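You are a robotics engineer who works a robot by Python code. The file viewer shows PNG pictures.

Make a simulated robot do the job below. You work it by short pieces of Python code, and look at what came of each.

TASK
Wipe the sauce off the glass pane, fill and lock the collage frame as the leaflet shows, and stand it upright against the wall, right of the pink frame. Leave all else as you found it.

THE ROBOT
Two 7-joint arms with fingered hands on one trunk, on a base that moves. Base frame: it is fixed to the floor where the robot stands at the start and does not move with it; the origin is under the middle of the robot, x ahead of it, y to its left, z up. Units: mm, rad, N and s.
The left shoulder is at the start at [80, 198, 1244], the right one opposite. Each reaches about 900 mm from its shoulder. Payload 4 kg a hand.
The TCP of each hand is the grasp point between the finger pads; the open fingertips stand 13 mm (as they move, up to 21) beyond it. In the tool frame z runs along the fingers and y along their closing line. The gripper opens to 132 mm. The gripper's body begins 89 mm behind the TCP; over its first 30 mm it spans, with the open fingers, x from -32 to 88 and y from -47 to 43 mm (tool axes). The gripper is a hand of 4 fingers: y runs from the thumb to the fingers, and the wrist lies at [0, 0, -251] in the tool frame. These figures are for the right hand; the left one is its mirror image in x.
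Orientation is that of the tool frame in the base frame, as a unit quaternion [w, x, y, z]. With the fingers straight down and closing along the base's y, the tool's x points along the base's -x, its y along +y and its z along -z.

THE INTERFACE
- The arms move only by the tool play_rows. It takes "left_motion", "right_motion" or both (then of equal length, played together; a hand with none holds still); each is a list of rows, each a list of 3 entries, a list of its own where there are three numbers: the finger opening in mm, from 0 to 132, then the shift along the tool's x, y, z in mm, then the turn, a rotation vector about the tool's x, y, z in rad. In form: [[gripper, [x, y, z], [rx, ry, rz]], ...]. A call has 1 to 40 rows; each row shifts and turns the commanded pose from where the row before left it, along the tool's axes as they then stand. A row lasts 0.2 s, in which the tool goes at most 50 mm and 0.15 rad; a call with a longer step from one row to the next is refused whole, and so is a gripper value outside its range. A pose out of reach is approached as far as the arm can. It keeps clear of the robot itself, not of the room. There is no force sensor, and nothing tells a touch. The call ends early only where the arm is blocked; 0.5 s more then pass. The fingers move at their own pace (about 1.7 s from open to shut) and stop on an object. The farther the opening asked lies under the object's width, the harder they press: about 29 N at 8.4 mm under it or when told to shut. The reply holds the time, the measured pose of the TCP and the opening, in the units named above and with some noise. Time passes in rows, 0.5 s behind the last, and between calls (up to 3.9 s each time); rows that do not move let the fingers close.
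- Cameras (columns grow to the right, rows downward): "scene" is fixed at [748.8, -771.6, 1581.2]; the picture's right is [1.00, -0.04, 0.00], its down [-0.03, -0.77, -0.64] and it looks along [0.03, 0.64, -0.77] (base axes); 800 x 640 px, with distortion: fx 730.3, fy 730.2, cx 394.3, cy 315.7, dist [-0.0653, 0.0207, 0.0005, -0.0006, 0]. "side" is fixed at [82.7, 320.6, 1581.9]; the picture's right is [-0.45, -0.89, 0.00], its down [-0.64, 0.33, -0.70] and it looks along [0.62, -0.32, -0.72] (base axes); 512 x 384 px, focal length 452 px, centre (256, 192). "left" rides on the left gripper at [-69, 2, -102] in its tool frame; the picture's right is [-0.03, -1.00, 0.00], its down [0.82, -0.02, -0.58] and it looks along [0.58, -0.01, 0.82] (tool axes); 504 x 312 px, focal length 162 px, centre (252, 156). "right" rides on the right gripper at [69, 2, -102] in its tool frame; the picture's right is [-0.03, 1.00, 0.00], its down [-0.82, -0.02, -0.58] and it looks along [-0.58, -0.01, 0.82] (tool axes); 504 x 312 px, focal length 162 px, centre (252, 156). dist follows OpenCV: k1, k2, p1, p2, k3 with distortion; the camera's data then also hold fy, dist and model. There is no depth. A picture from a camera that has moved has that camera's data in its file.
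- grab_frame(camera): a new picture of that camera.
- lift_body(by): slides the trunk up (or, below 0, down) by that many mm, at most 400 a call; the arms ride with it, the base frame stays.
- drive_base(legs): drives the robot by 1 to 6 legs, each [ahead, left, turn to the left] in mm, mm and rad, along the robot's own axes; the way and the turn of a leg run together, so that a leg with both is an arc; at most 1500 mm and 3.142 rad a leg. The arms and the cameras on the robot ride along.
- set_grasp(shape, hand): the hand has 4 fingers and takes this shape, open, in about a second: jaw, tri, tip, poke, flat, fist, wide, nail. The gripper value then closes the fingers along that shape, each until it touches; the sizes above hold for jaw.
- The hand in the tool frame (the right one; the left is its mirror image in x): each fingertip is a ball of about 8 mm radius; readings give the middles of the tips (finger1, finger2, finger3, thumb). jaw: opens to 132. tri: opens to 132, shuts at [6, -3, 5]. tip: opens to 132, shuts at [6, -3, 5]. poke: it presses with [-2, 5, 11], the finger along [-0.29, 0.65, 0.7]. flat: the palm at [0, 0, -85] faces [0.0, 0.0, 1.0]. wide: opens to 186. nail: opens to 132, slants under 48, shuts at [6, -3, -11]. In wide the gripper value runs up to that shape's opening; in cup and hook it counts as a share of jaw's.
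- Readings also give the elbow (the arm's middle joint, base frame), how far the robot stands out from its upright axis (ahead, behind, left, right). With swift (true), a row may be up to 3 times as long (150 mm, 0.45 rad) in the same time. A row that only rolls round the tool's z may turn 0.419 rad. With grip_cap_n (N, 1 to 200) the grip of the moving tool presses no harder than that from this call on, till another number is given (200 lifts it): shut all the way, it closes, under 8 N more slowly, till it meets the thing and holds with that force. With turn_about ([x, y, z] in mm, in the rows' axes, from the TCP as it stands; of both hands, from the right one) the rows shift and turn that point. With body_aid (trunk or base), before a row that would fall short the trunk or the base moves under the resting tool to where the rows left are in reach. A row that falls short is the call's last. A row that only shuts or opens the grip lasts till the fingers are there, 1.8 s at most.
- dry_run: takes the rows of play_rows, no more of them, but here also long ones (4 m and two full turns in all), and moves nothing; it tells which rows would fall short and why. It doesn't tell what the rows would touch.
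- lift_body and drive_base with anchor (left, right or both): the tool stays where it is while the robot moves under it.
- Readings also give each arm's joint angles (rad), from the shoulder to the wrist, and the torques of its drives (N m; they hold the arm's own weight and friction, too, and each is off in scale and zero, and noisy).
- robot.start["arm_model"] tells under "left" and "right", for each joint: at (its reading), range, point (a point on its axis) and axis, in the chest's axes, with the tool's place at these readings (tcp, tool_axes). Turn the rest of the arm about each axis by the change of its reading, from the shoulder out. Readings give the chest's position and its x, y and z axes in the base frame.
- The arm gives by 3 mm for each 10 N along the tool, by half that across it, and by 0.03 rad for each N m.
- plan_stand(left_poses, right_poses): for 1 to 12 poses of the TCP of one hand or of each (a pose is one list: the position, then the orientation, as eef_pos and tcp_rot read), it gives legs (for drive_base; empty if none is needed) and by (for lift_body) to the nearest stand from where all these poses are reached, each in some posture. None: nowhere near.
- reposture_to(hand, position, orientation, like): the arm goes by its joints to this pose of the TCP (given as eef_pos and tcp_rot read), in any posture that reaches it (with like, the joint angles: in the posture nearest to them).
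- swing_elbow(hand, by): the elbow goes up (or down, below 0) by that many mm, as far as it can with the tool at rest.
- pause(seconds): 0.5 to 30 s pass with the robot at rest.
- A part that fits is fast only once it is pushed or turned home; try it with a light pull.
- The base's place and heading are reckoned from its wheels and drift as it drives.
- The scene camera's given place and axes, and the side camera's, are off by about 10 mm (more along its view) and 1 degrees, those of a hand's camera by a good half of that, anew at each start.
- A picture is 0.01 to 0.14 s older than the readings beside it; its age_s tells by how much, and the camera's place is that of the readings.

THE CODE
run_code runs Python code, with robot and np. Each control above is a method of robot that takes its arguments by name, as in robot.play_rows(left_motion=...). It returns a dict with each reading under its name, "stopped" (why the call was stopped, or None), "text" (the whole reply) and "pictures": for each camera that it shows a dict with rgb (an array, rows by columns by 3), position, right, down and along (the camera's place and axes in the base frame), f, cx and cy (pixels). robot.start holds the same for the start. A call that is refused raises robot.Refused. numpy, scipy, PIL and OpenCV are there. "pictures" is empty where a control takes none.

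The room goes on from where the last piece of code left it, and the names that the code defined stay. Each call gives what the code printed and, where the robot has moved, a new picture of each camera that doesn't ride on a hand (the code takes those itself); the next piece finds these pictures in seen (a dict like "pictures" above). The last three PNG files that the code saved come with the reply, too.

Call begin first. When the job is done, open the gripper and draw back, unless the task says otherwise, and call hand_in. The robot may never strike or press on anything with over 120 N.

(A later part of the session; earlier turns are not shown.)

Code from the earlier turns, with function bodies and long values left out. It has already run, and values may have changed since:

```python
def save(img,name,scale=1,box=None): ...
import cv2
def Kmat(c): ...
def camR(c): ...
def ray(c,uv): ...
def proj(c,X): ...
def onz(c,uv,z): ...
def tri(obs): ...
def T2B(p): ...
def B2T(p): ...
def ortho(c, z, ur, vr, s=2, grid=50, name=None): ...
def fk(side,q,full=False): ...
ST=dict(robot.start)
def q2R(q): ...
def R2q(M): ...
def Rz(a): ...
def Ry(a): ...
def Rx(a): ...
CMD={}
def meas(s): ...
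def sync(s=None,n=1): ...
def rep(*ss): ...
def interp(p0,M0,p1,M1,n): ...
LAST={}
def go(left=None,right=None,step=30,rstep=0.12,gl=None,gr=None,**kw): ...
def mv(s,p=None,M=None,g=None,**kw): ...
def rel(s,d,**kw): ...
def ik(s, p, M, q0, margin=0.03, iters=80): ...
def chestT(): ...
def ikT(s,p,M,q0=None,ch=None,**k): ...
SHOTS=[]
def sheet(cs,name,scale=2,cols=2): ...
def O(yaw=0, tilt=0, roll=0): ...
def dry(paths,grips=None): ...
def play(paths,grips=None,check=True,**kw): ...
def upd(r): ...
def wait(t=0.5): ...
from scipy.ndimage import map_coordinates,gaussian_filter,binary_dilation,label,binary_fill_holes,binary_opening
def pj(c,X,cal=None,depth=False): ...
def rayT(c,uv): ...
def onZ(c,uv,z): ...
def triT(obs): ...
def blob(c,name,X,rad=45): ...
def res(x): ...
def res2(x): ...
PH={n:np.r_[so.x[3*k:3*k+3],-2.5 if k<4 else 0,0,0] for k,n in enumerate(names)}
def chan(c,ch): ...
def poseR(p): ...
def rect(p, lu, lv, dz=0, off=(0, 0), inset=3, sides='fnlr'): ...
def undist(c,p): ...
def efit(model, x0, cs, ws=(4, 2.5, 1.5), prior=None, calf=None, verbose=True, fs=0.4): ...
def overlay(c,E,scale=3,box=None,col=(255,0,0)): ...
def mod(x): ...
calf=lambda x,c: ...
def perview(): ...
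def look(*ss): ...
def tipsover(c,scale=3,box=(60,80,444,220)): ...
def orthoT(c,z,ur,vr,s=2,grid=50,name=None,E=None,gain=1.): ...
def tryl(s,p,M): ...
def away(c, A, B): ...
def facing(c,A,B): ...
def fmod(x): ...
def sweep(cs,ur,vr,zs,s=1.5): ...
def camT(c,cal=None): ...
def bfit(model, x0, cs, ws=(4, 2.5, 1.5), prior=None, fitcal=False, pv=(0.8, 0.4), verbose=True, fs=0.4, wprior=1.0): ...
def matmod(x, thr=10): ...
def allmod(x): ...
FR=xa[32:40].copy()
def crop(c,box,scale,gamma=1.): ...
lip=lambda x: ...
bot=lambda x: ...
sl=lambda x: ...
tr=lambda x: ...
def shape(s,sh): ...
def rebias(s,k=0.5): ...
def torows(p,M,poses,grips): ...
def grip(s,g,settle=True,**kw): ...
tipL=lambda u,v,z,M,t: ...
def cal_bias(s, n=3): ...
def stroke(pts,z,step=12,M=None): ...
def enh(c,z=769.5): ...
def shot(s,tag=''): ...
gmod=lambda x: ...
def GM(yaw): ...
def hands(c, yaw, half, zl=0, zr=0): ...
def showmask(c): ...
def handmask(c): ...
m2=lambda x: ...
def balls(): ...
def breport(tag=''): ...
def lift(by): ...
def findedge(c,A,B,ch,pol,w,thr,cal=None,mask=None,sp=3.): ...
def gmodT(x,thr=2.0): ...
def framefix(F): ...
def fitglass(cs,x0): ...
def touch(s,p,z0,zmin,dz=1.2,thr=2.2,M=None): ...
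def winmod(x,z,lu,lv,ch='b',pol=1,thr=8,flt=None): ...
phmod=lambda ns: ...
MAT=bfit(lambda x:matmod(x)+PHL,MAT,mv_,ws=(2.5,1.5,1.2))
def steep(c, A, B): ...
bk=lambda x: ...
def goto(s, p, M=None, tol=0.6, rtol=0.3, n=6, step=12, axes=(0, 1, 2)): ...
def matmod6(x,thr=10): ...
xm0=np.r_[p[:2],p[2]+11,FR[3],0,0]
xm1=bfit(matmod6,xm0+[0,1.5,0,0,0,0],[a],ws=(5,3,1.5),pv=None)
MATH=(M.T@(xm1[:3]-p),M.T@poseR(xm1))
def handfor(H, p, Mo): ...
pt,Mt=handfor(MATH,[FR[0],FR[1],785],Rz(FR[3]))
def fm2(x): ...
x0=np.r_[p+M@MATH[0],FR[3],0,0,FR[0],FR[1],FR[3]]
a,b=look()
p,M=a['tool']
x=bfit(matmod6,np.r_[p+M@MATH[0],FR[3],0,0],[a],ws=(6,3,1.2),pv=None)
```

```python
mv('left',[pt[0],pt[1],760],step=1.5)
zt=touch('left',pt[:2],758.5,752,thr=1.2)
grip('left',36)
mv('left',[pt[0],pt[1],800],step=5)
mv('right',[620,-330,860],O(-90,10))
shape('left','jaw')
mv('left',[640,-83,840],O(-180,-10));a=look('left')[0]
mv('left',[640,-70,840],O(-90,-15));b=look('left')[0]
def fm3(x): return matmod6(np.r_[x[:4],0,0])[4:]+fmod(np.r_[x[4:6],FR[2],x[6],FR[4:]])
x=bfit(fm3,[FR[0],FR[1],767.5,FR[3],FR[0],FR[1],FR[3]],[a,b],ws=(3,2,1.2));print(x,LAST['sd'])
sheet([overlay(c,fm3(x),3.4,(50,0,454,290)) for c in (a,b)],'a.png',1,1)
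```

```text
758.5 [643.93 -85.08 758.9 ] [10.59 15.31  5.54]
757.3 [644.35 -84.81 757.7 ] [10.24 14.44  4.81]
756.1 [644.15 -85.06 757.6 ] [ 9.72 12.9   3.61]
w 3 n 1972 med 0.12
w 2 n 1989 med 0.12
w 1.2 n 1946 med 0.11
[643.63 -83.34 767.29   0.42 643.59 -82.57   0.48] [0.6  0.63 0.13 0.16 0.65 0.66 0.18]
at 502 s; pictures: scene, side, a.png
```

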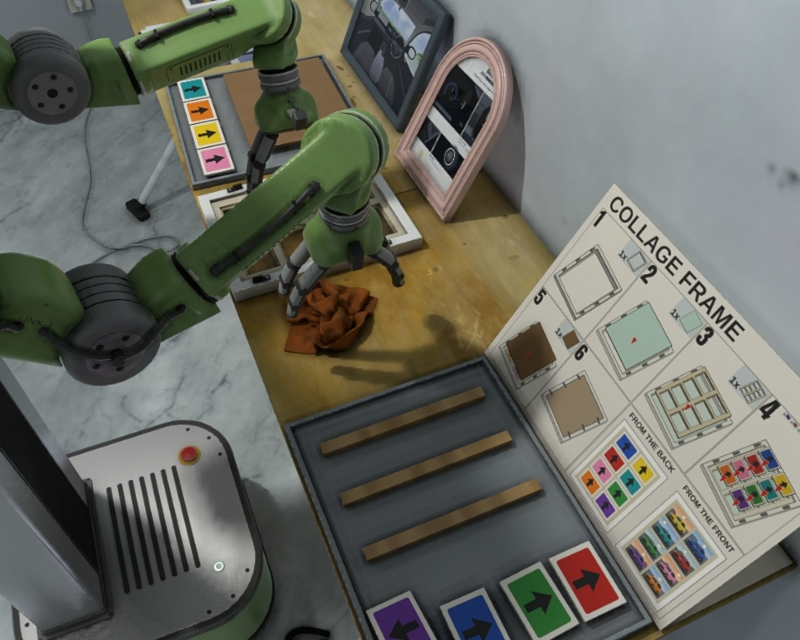

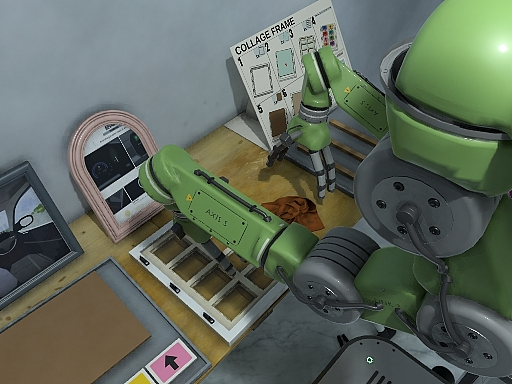

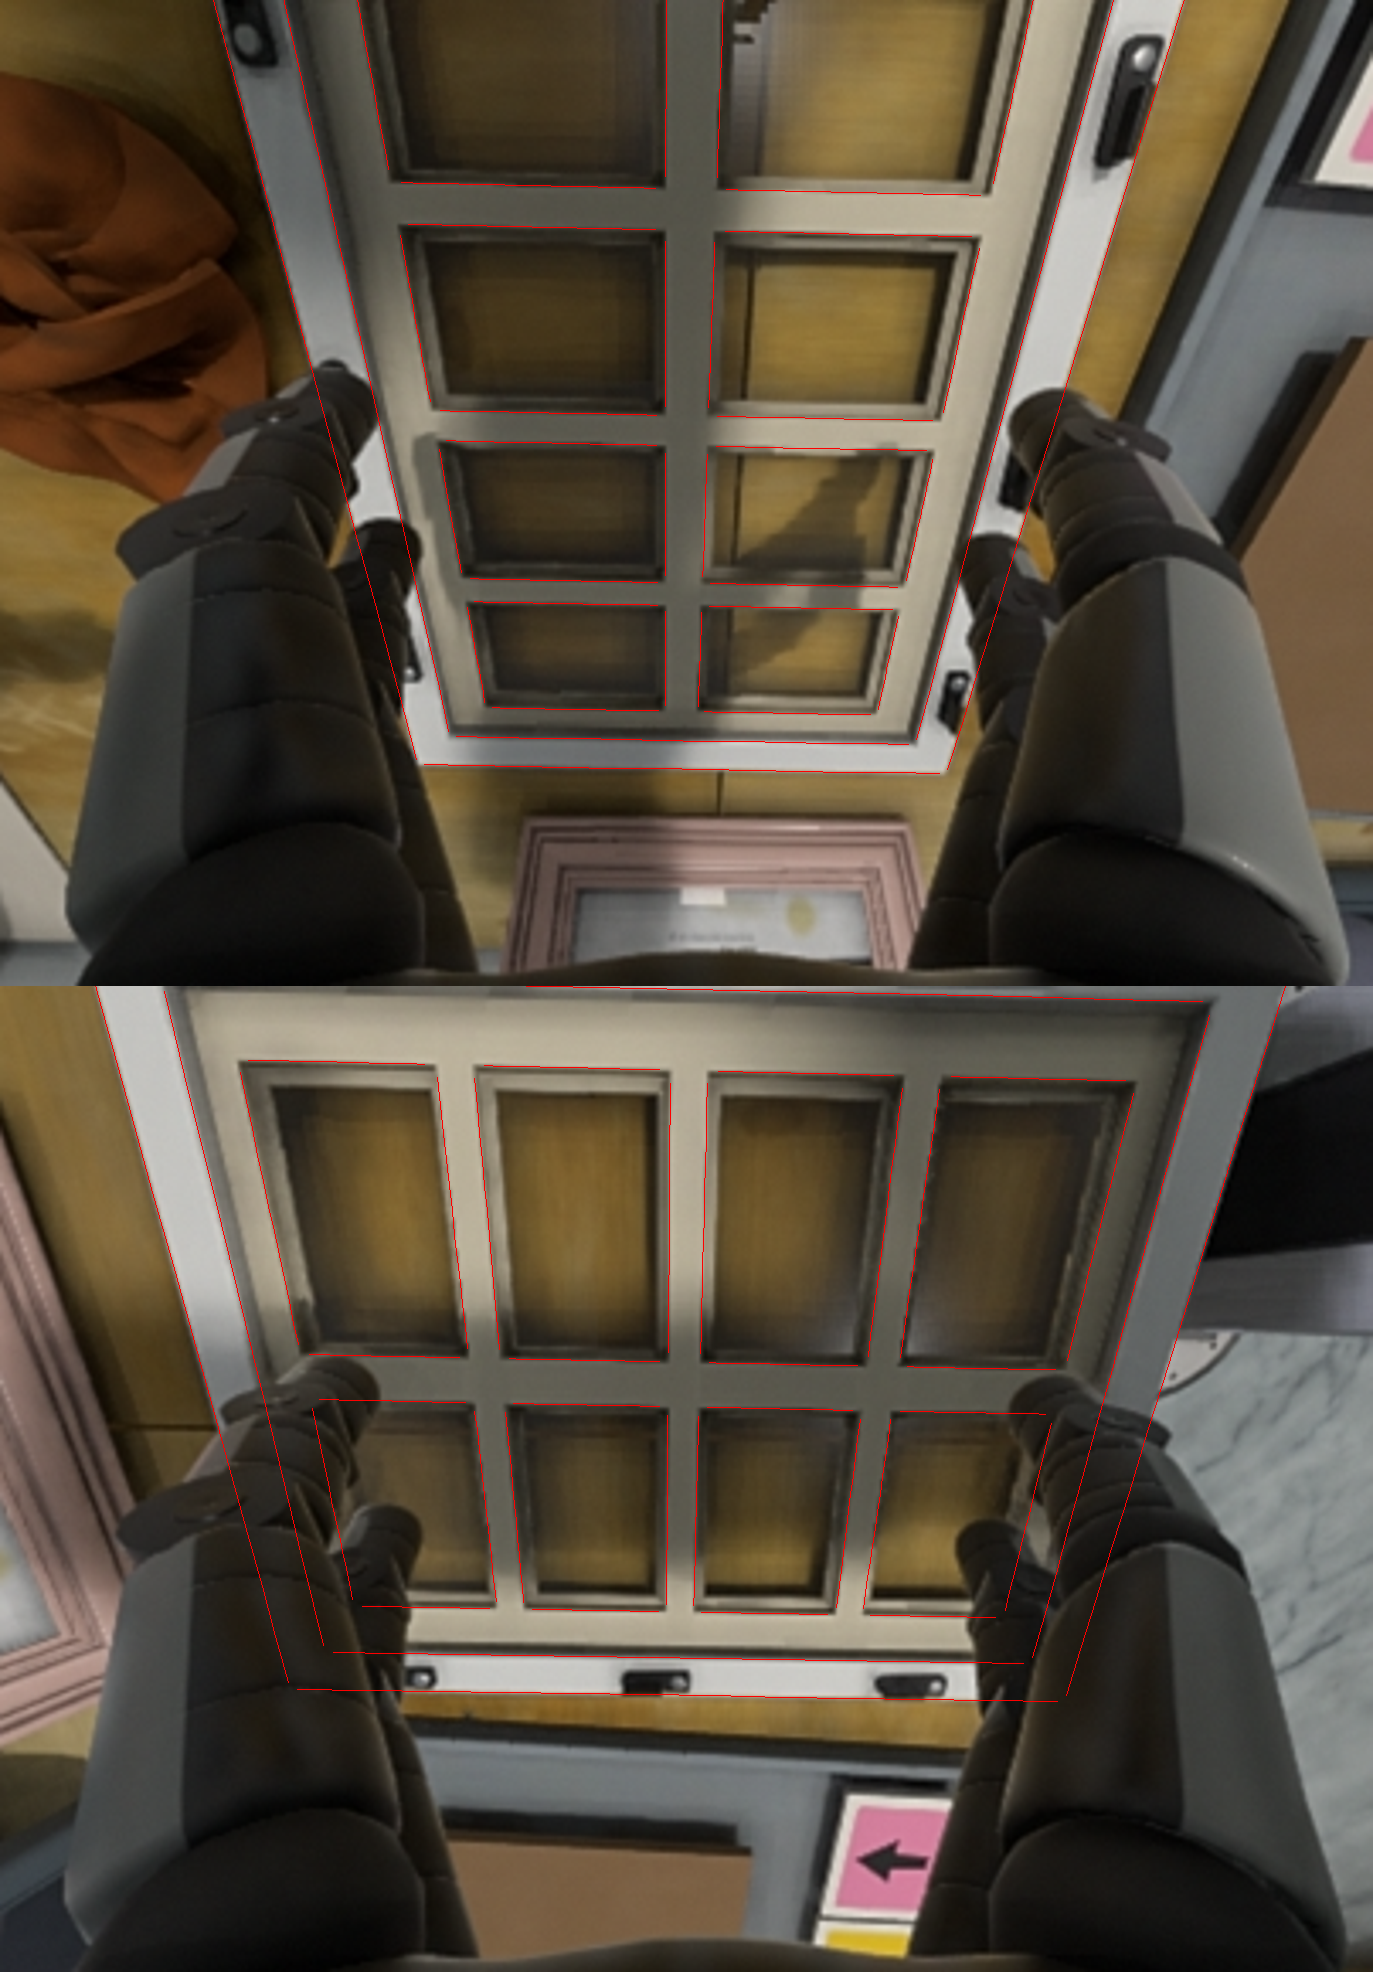

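```python
print('pink foot',onZ(a,(50+720/3.4,818/3.4),751),onZ(a,(50+525/3.4,818/3.4),751))
FR[[0,1,3]]=x[4:7]
mv('left',[640,-40,850],O(-180))
mv('right',[612,-330,860],O(0))
mv('right',[612,-288,840],O(90),g=85)
mv('right',[612,-288,773],step=12)
print(grip('right',0,grip_cap_n=200))
mv('right',[612,-288,890],step=12)
mv('right',[612,-470,890],step=20)
c=look('right')[0];print(ST['right_opening'])
```

```text
pink foot [862.06 -58.99 751.  ] [ 865.62 -164.89  751.  ]
0.1
0.1
at 524 s; pictures: scene, side
```

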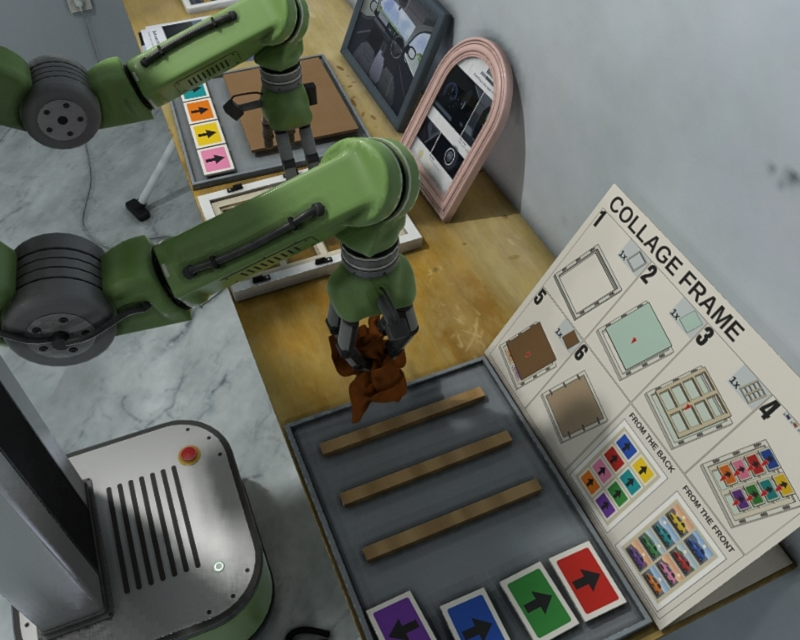

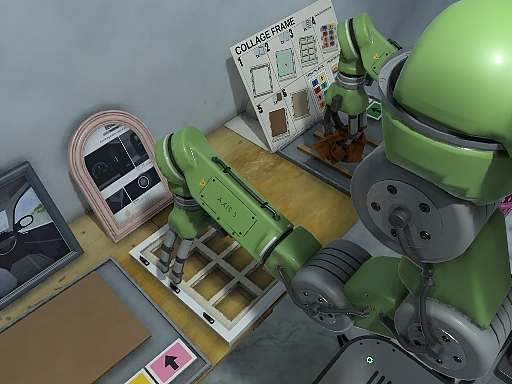

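```python
M0=O(-180+FR[3])
mv('left',[FR[0],FR[1],800],M0,g=130)
print(goto('left',[FR[0],FR[1],786],M0,tol=1.0))
mv('left',[FR[0],FR[1],775.3],step=3);rep('left')
mv('left',[632,-140,775.3],step=5);rep('left');print(ST['left_fingertips'])
a=look('left')[0]
mv('left',[632,-137,775.3],O(-150),rstep=0.05);rep('left');print(ST['left_fingertips'],ST['left_joint torques'])
b=look('left')[0]
sheet([a,b],'a.png',1.8)
```

```text
(array([0.73, 0.01, 0.1 ]), array([ 0.23, -0.04,  0.05]), 2)
left p [643.8  -81.94 774.4 ] err [ 0.21  0.62 -0.9 ] rerr [ 0.23 -0.04  0.05] open 130.5 q [-0.1  -0.36  1.    1.07  0.72 -2.11 -0.73]
left p [ 632.98 -139.44  776.1 ] err [0.98 0.56 0.8 ] rerr [ 0.21 -0.15 -0.06] open 130.1 q [-0.26 -0.38  1.03  1.05  0.72 -2.1  -0.59]
[[-17.8, 73.5, 4.6], [18.2, 71.7, 4.3], [17.9, -73.1, 4.6], [-17.6, -73.2, 5.3]]
left p [ 633.19 -134.83  776.  ] err [1.19 2.17 0.7 ] rerr [ 0.03 -0.34 -0.3 ] open 130.2 q [-0.25 -0.42  1.1   1.    0.7  -2.07 -0.11]
[[-17.4, 73.6, 4.8], [18.2, 71.7, 4.3], [17.9, -73.1, 4.6], [-17.6, -73.2, 5.3]] [0.47, 8.58, 14.24, 4.13, 0.14, 0.03, 0.49]
at 536 s; pictures: scene, side, a.png
```

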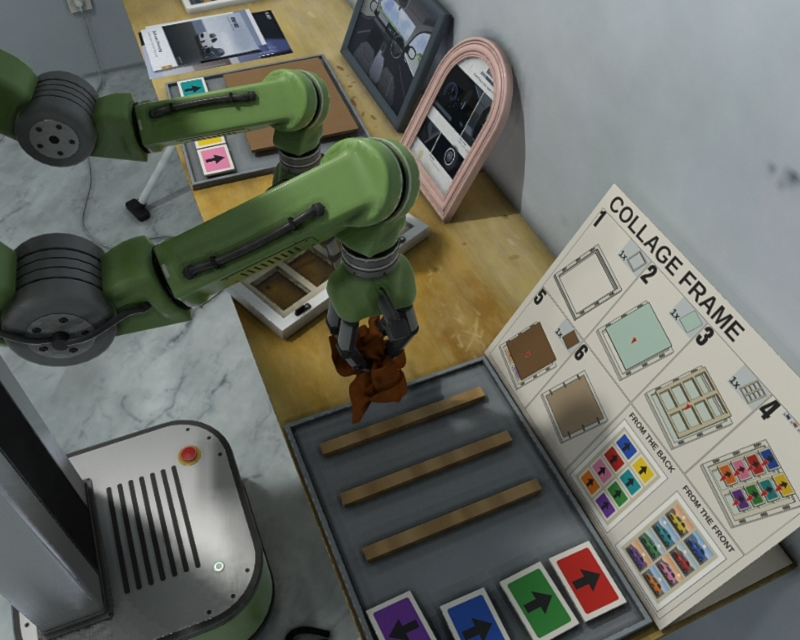

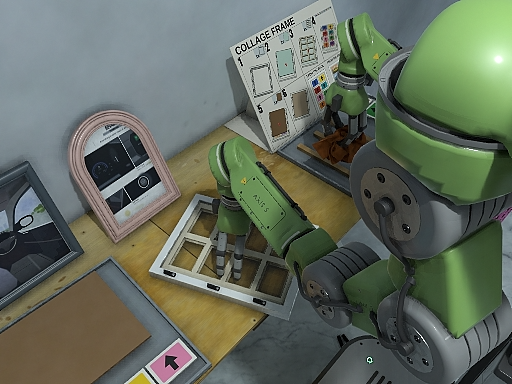

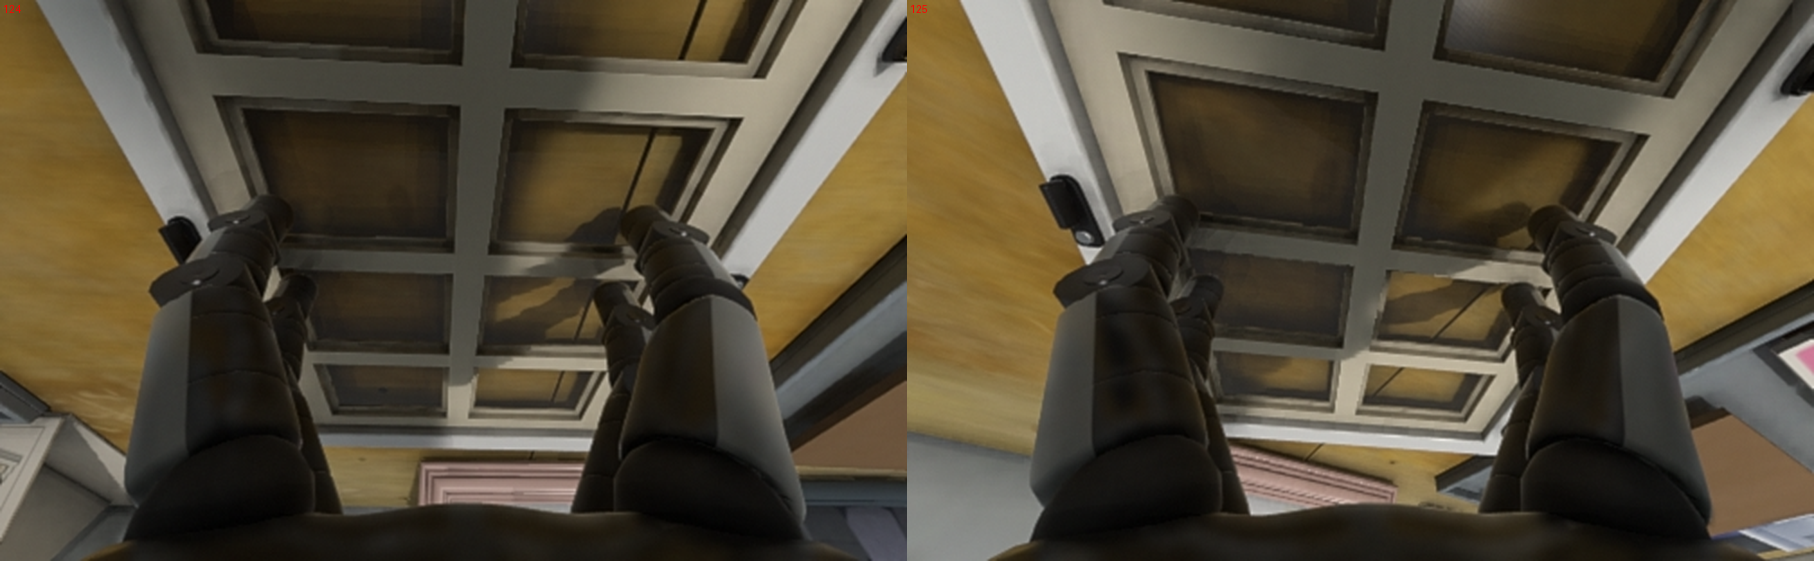

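```python
ims=[]
for yw in (-105,-55,4.5):
    mv('left',[632,-137,775.3],O(yw),rstep=0.06);rep('left');print(ST['left_joint torques'][6]);ims.append(shot('side'))
mv('left',None,O(0.5),rstep=0.03)
mv('left',[643,-80,775.3],step=5)
mv('left',[640,-85,776],step=3)
mv('left',[640,-85,840],step=8)
a=tryl('left',[640,-85,845],O(0,-15));b=tryl('left',[640,-70,840],O(-90,-15))
sheet(ims+[a['rgb'],b['rgb']],'a.png',1.1,3)
```

```text
left p [ 633.19 -134.83  775.8 ] err [1.19 2.17 0.5 ] rerr [ 0.15 -0.05 -0.42] open 130.5 q [-0.25 -0.45  1.19  0.92  0.68 -2.04  0.66]
0.33
left p [ 633.41 -134.81  776.2 ] err [1.41 2.19 0.9 ] rerr [ 0.25 -0.05 -0.48] open 130.3 q [-0.25 -0.49  1.31  0.8   0.64 -1.97  1.5 ]
0.37
left p [ 633.26 -134.64  776.2 ] err [1.26 2.36 0.9 ] rerr [ 0.08 -0.24 -0.46] open 130.3 q [-0.25 -0.53  1.43  0.68  0.61 -1.91  2.5 ]
0.49
at 559 s; pictures: scene, side, a.png
```

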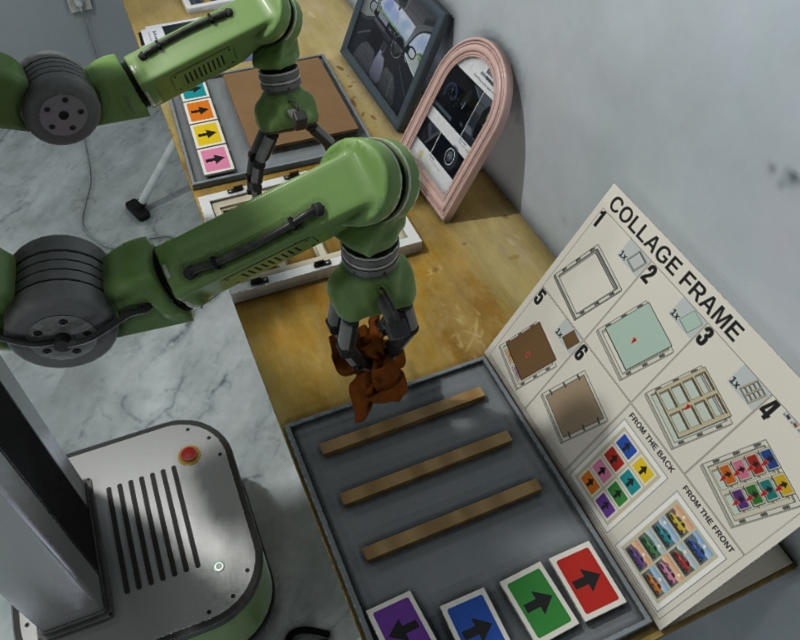

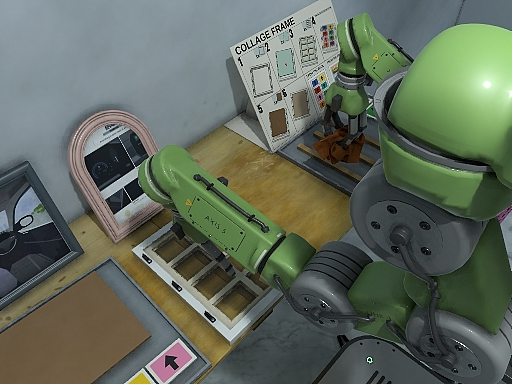

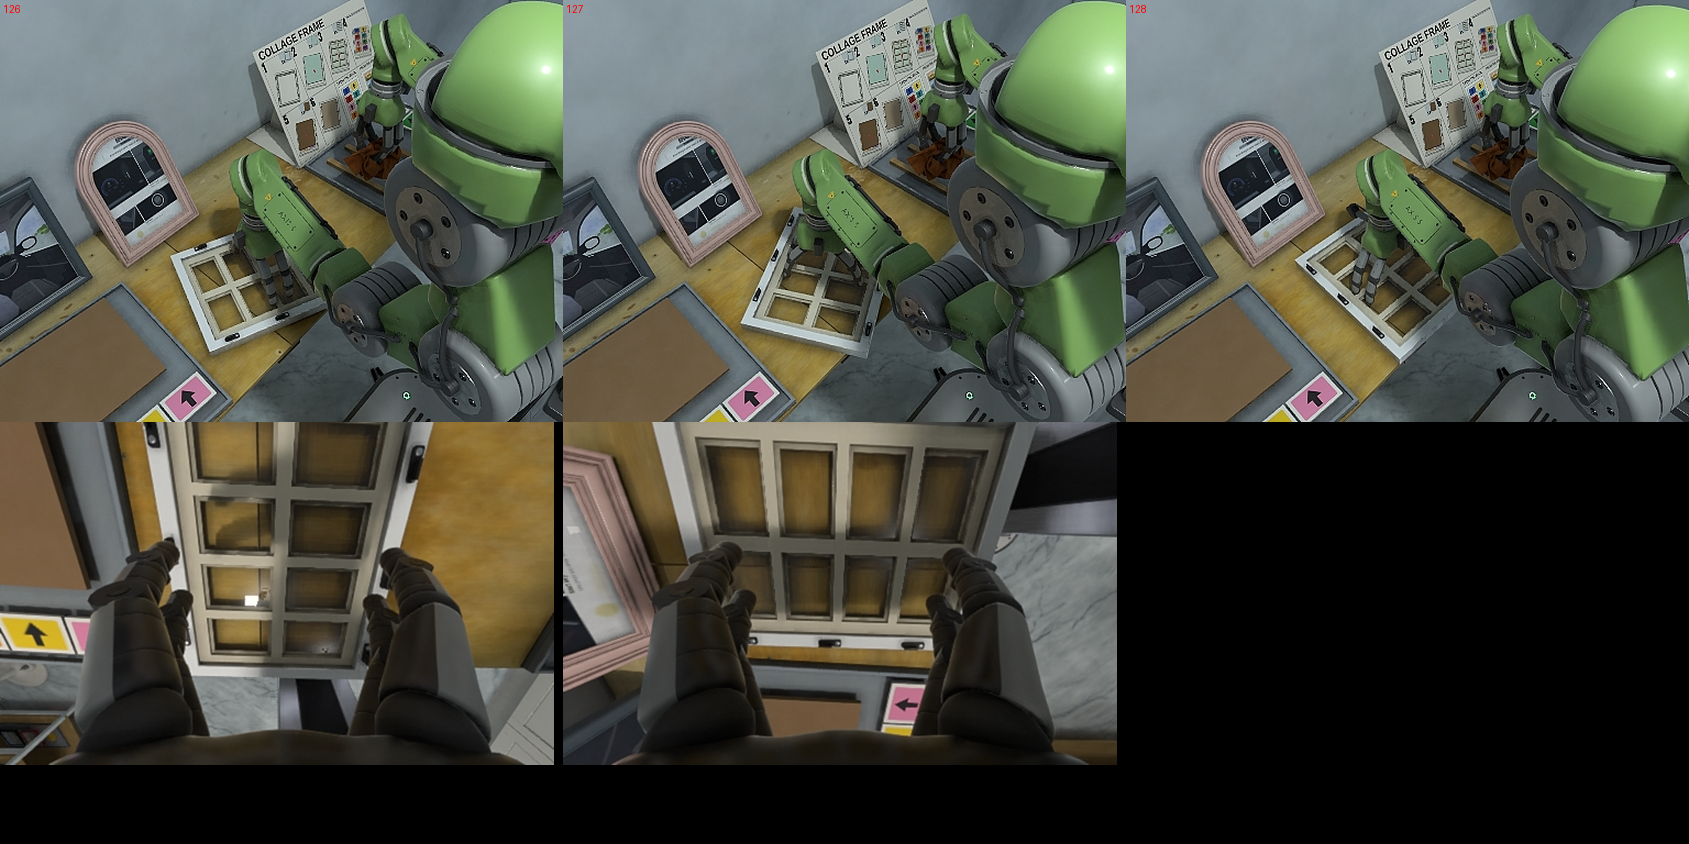

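```python
mv('left',[640,20,850],O(-90))
mv('right',[612,-303,890],step=20)
mv('right',[612,-303,774],step=10)
grip('right',75)
mv('right',[612,-303,870],step=10)
grip('right',132)
c=look('right')[0]
x=bfit(fm3,[640,-84,767.3,0.5,640,-84,0.5],[a,b],ws=(6,4,2,1.2));print(x,LAST['sd'])
sheet([overlay(k,fm3(x),2) for k in (a,b,c)]+[orthoT(c,760,(500,790),(-420,-195),2.1,20)],'a.png',0.9,2)
```

```text
w 6 n 1813 med 0.14
w 4 n 1854 med 0.13
w 2 n 1842 med 0.12
w 1.2 n 1860 med 0.11
[642.95 -87.65 767.32  -0.56 641.97 -88.72  -0.58] [0.61 0.64 0.12 0.16 0.65 0.67 0.18]
at 574 s; pictures: scene, side, a.png
```

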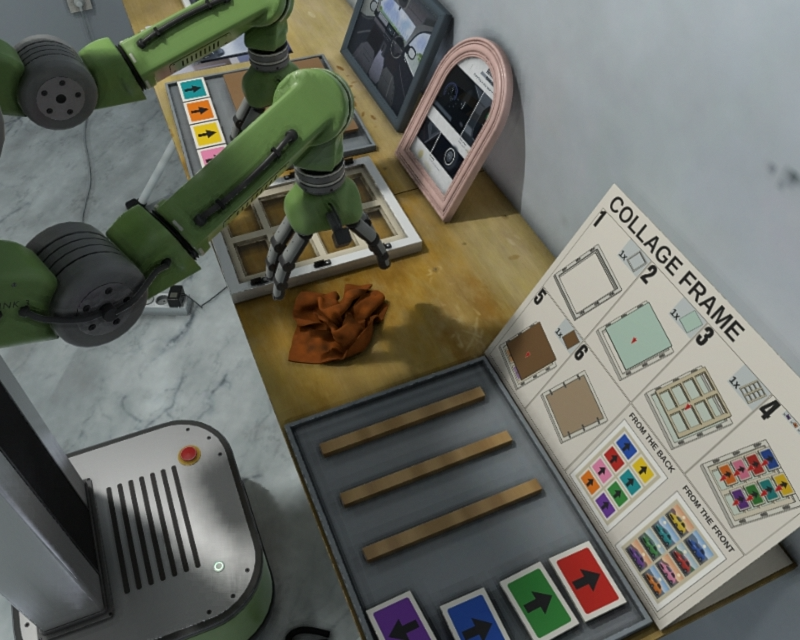

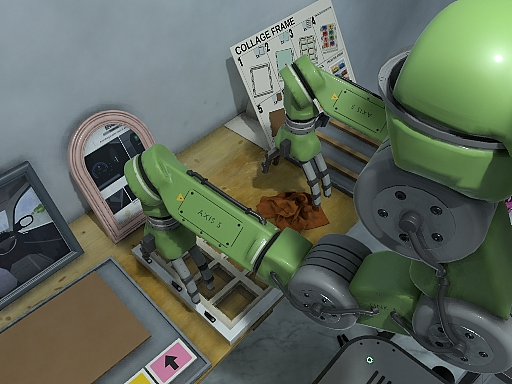

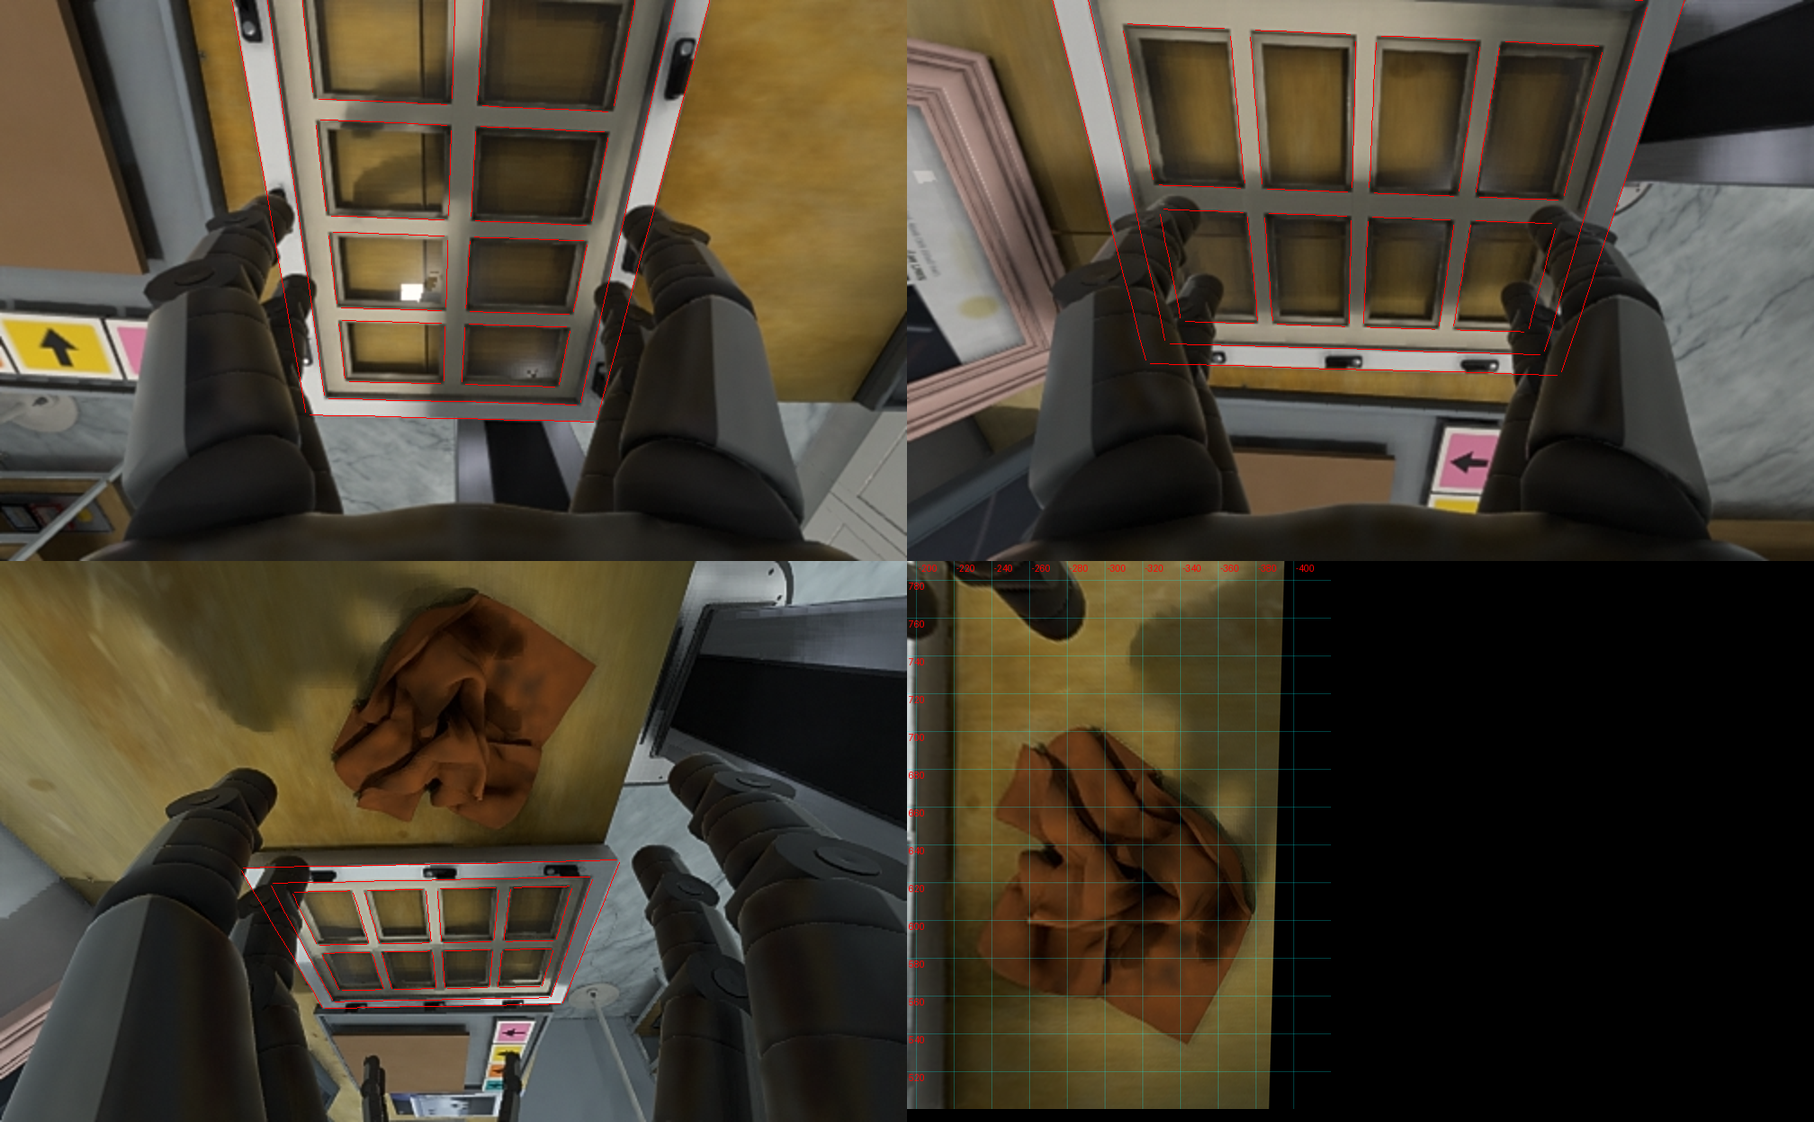

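```python
FR[[0,1,3]]=x[4:7];MATP=x[:4].copy()
tl=lambda x:[(p,q,'gray',1,6) for p,q in rect(x[:4],x[4],x[5],sides='fnlr')]
cs=[SHOTS[i] for i in (14,16,18,24,12,10)]
xt2=bfit(tl,[655,250,764,-2.6,310,330],cs,ws=(5,3,1.5),pv=None);print(xt2)
for n in ('pink','teal'):
    d=Rz(-xt2[3])@(PH[n][:3]-xt2[:3]);print(n,'gap to near rim',d[0]-27+xt2[4]/2, 'side',xt2[5]/2-abs(d[1])-39)
sheet([overlay(SHOTS[24],tl(xt2),3,(120,0,504,200)),overlay(SHOTS[16],tl(xt2),3,(20,40,404,200))],'a.png',1,1)
```

```text
w 5 n 1069 med 0.14
w 3 n 1156 med 0.15
w 1.5 n 1054 med 0.13
[653.57 249.6  764.62  -2.54 307.81 338.36]
pink gap to near rim 19.073872787061333 side 7.292332778580857
teal gap to near rim 19.348586410873253 side 6.543516377279261
at 574 s; pictures: a.png
```

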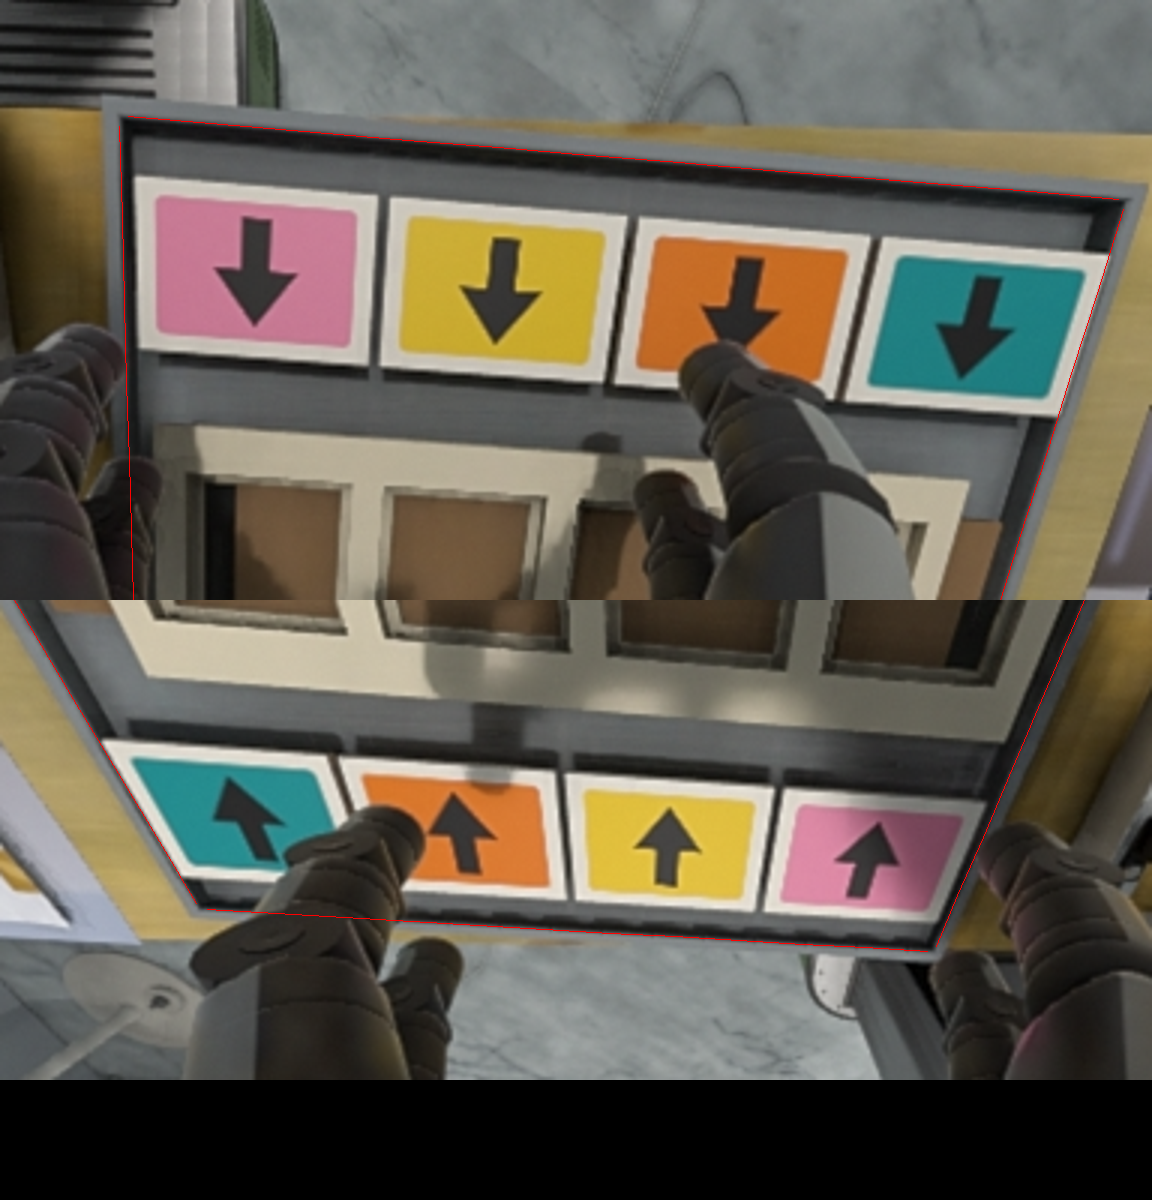

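```python
def ph6(x,thr=8):
    return [(p,q,'min',1,thr) for p,q in rect(np.array(x[:6]),43.32,65.62,inset=5)]+[(p,q,'min',-1,12,away) for p,q in rect(np.array(x[:6]),54.18,78.17)]
def slot(i,j,MP=None):
    MP=MATP if MP is None else MP
    return np.array(MP[:3])+Rz(MP[3])@np.array([(i-1.5)*MAT[8],(j-.5)*MAT[9],0])
SLOT={'blue':(0,0),'yellow':(0,1),'red':(1,0),'teal':(1,1),'pink':(2,0),'green':(2,1),'orange':(3,0),'purple':(3,1)}
HELD={}
def pick(s,n,yaw,op=60,dz=3.8,cap=8):
    P_=PH[n];M=O(yaw+P_[3])
    mv(s,[P_[0],P_[1],815],M,g=op,step=25)
    e=goto(s,[P_[0],P_[1],790],M,tol=0.9,rtol=0.4);c=look(s)[0]
    xx=bfit(lambda x:ph6(np.r_[x[:2],P_[2],x[2],0,0]),[P_[0],P_[1],P_[3]],[c],ws=(5,3,1.5),pv=None,verbose=False);print('seen',xx,'was',P_,'goto',e)
    M=O(yaw+xx[2]);mv(s,[xx[0],xx[1],P_[2]+dz],M,step=4);rep(s)
    print('grip',grip(s,45 if op<70 else 68,grip_cap_n=cap));rep(s);c1=look(s)[0]
    mv(s,[xx[0],xx[1],812],step=5);c2=look(s)[0]
    p,Mh=c2['tool'];x0=np.r_[p[:2],p[2]-dz,xx[2],0,0]
    xh=bfit(ph6,x0,[c2],ws=(5,3,1.5),pv=None,verbose=False);HELD[s]=(Mh.T@(xh[:3]-p),Mh.T@poseR(xh))
    print('in hand',HELD[s][0],xh[3:]-[xx[2],0,0],'open',ST[s+'_opening']);perview()
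    sheet([crop(c,(130,40,374,220),3.5,0.8),crop(c1,(130,40,374,220),3.5,0.8),overlay(c2,ph6(xh),3.5,(130,40,374,220))],'a.png',1,2)
mv('right',[620,-450,880],O(0))
pick('left','pink',-90)
```

```text
seen [539.99 130.68  -2.69] was [540.41 131.61 769.78  -2.6 ] goto (array([0.19, 0.88, 0.2 ]), array([ 0.1 ,  0.06, -0.19]), 3)
left p [539.03 130.82 773.1 ] err [-0.97  0.14 -0.48] rerr [ 0.03  0.16 -0.1 ] open 59.6 q [ 0.57 -0.65  1.18  1.14  0.69 -2.05  0.07]
grip 50.5
left p [539.03 130.82 773.3 ] err [-0.97  0.14 -0.28] rerr [ 0.1   0.06 -0.1 ] open 50.5 q [ 0.57 -0.65  1.18  1.14  0.69 -2.05  0.07]
in hand [ 0.4  -0.38  3.03] [-0.04  0.18  0.16] open 50.5
{134: (178, 0.07)}
at 589 s; pictures: scene, side, a.png
```

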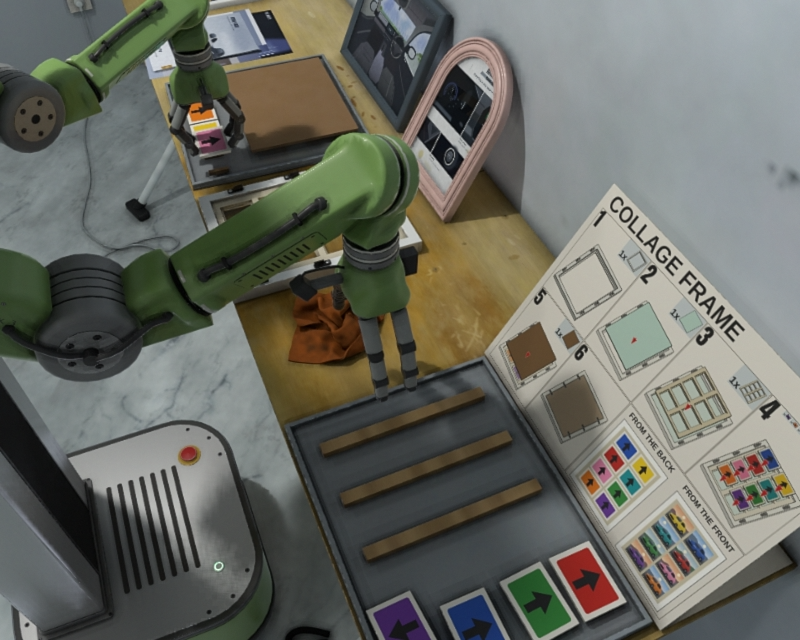

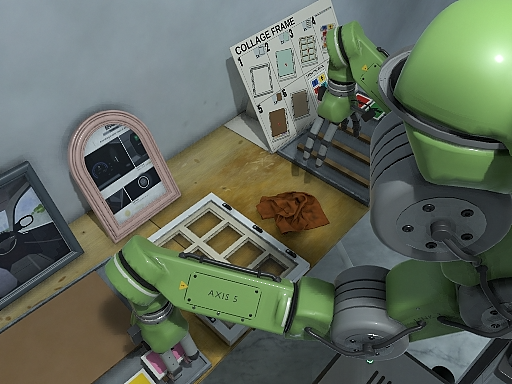

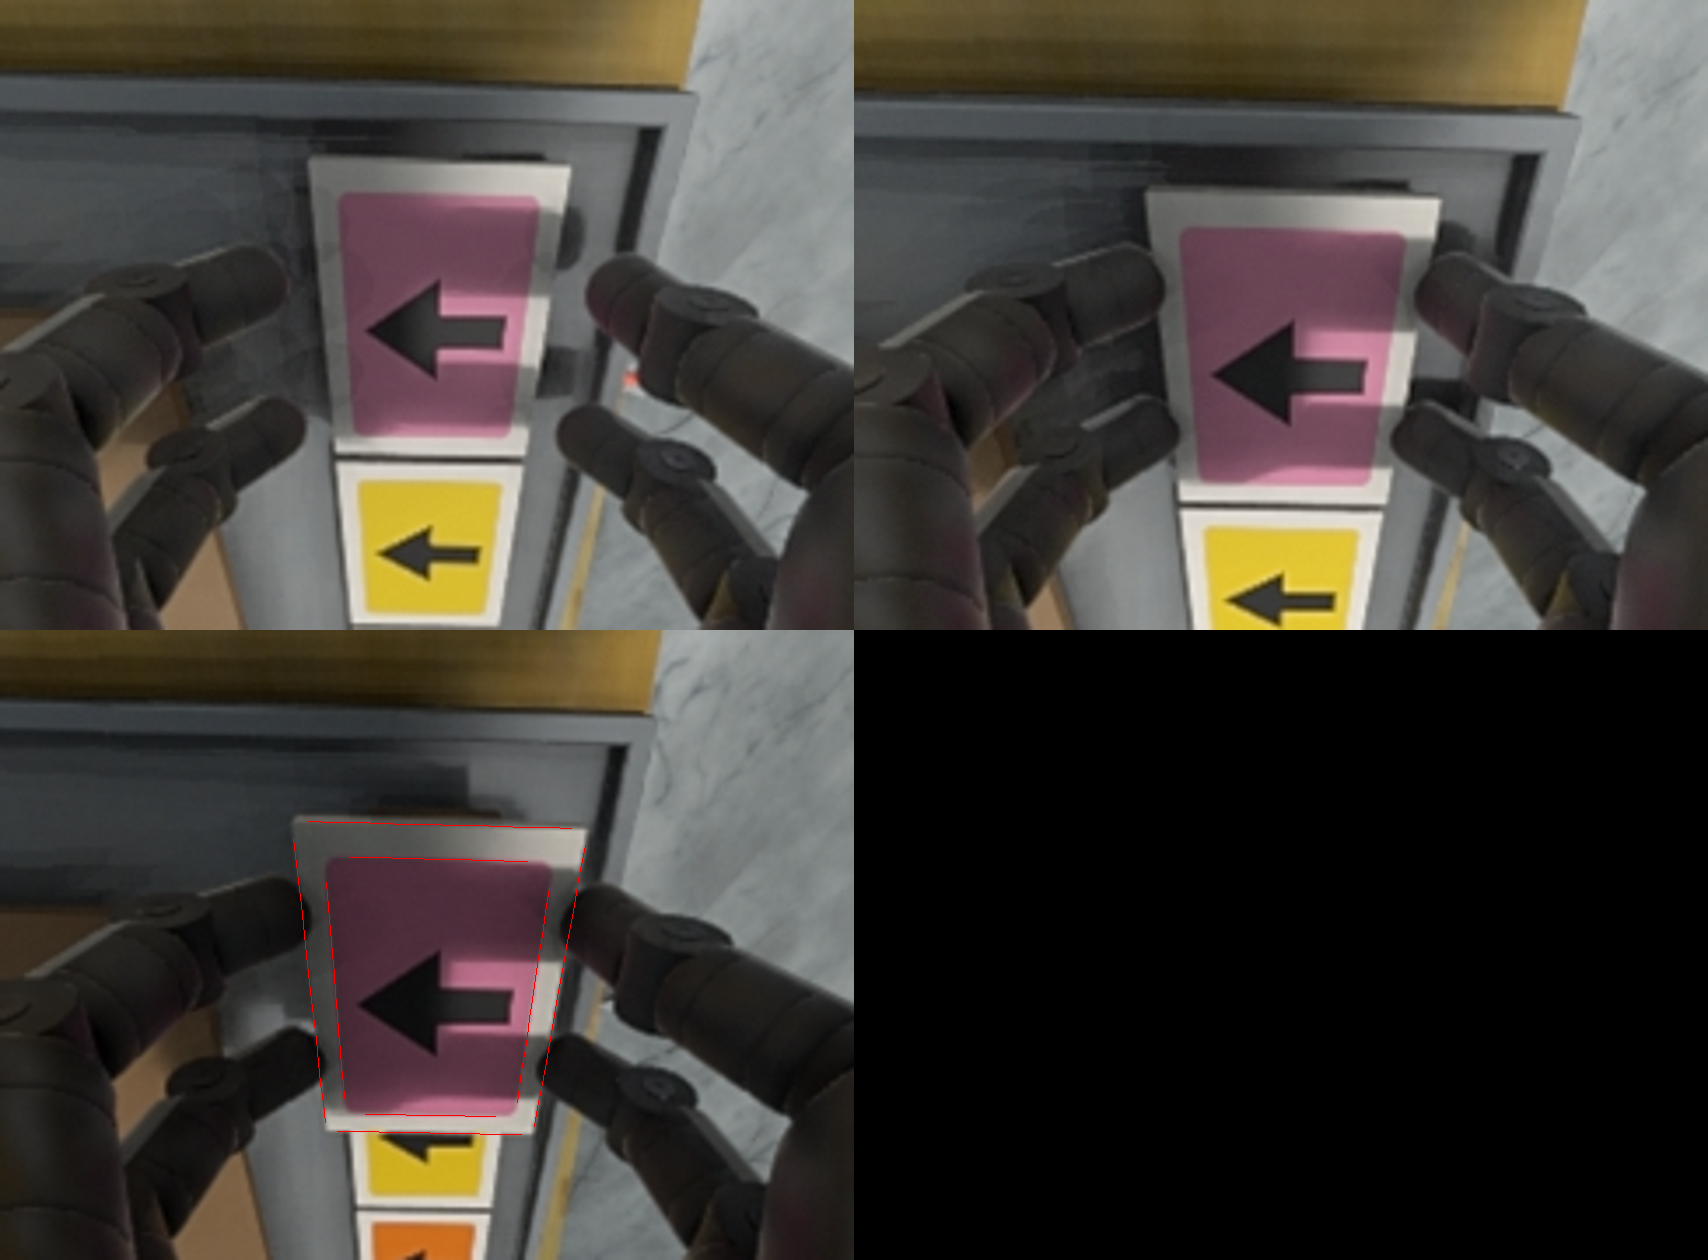

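```python
PLACED={}
def landmarks(skip=None):
    E=[]
    for n,(i,j) in SLOT.items():
        if n in PLACED: E+=[(p,q,'min',1,8) for p,q in rect(PLACED[n],43.32,65.62,inset=5)]
        else: E+=[(p,q,'g',1,8) for p,q in rect(MATP,MAT[6],MAT[7],off=((i-1.5)*MAT[8],(j-.5)*MAT[9]))]
    return E
def polymask(c,X,grow=3):
    m=np.zeros((312,504),np.uint8);uv=pj(c,X);cv2.fillConvexPoly(m,cv2.convexHull(uv.astype(np.int32)),1)
    return binary_dilation(m>0,iterations=grow)
def measure_held(s,n):
    c=look(s)[0];p,Mh=c['tool'];H=HELD[s];po=p+Mh@H[0];Mo=Mh@H[1]
    cor=np.array([po+Mo@[a*27,b*39,z] for a in (-1,1) for b in (-1,1) for z in (0,-4)])
    m0=c['mask'];c['mask']=m0|polymask(c,cor,4)
    bfit(lambda x:landmarks(),[0.],[c],ws=(3.5,2,1.2),verbose=False,wprior=0.7);n1=len(LAST['so'].fun);md=np.median(np.abs(LAST['so'].fun))
    c['mask']=m0
    yaw=np.degrees(np.arctan2(Mo[1,0],Mo[0,0]));yaw=(yaw+90)%180-90
    xh=bfit(ph6,np.r_[po,yaw,0,0],[c],ws=(4,2.5,1.5),pv=None,verbose=False)
    t=slot(*SLOT[n]);e=np.r_[xh[:2]-t[:2],xh[3]-MATP[3]]
    print(' offset',e,'height',round(xh[2]-MATP[2],1),'tilt',xh[4:],'| n',n1,round(md,2),'dv',c['dv'],'hand err',meas(s)[0]-CMD[s][0])
    return e,xh,c
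def align(s,n,z,tol=0.4,rtol=0.4,tries=8):
    for k in range(tries):
        e,xh,c=measure_held(s,n)
        if np.abs(e[:2]).max()<tol and abs(e[2])<rtol: break
        if k==tries-1: break
        # the hand's own scatter is drawn anew with each move: correct the aim, not the scatter
        pm,Mm=meas(s);p0,M0=CMD[s]
        aim=pm[:2]-e[:2];AIM.append(aim);aim=np.mean(AIM[-3:],0)
        BIAS.append((pm-p0)[:2]);b=np.mean(BIAS,0)*len(BIAS)/(len(BIAS)+1.)
        Mn=Rz(-0.6*e[2])@M0;pn=np.r_[aim-b,z]
        play({s:[(pn+[0,0,1.5],Mn),(pn,Mn)]},check=False)
    return e,xh,c
def carry(s,n,yaws,z=783):
    t=slot(*SLOT[n]);H=HELD[s];M1=O(yaws[-1]+MATP[3]);pt=t-M1@H[0]
    p0=CMD[s][0]
    for k,yw in enumerate(yaws):
        f=(k+1)/len(yaws);mv(s,np.r_[p0[:2]+(pt[:2]-p0[:2])*f,822],O(yw+MATP[3]),step=25)
    rebias(s,0.5);mv(s,np.r_[pt[:2],795],step=10);rebias(s,0.4);mv(s,np.r_[pt[:2],z],step=4)
    AIM.clear();BIAS.clear()
AIM=[];BIAS=[]
carry('left','pink',(-180,-270))
e,xh,c=align('left','pink',782.5)
sheet([overlay(c,ph6(xh)+landmarks(),4,(60,0,444,260))],'a.png',1,1)
```

```text
offset [-0.51  0.04 -0.15] height 12.4 tilt [-0.05  0.  ] | n 447 0.19 dv [-0.18  0.37  1.13  0.13  0.01 -0.02] hand err [-1.26  1.12 -0.  ]
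 offset [-0.58  0.5  -0.27] height 12.7 tilt [ 0.48 -0.22] | n 392 0.17 dv [ 2.36 -0.79  0.36  0.35  0.96  0.45] hand err [-0.73  1.73 -0.  ]
 offset [ 0.07 -0.1  -0.14] height 12.0 tilt [-0.1   0.02] | n 436 0.2 dv [-0.52  0.31  1.32  0.15  0.04  0.15] hand err [0.01 1.94 2.5 ]
at 601 s; pictures: scene, side, a.png
```

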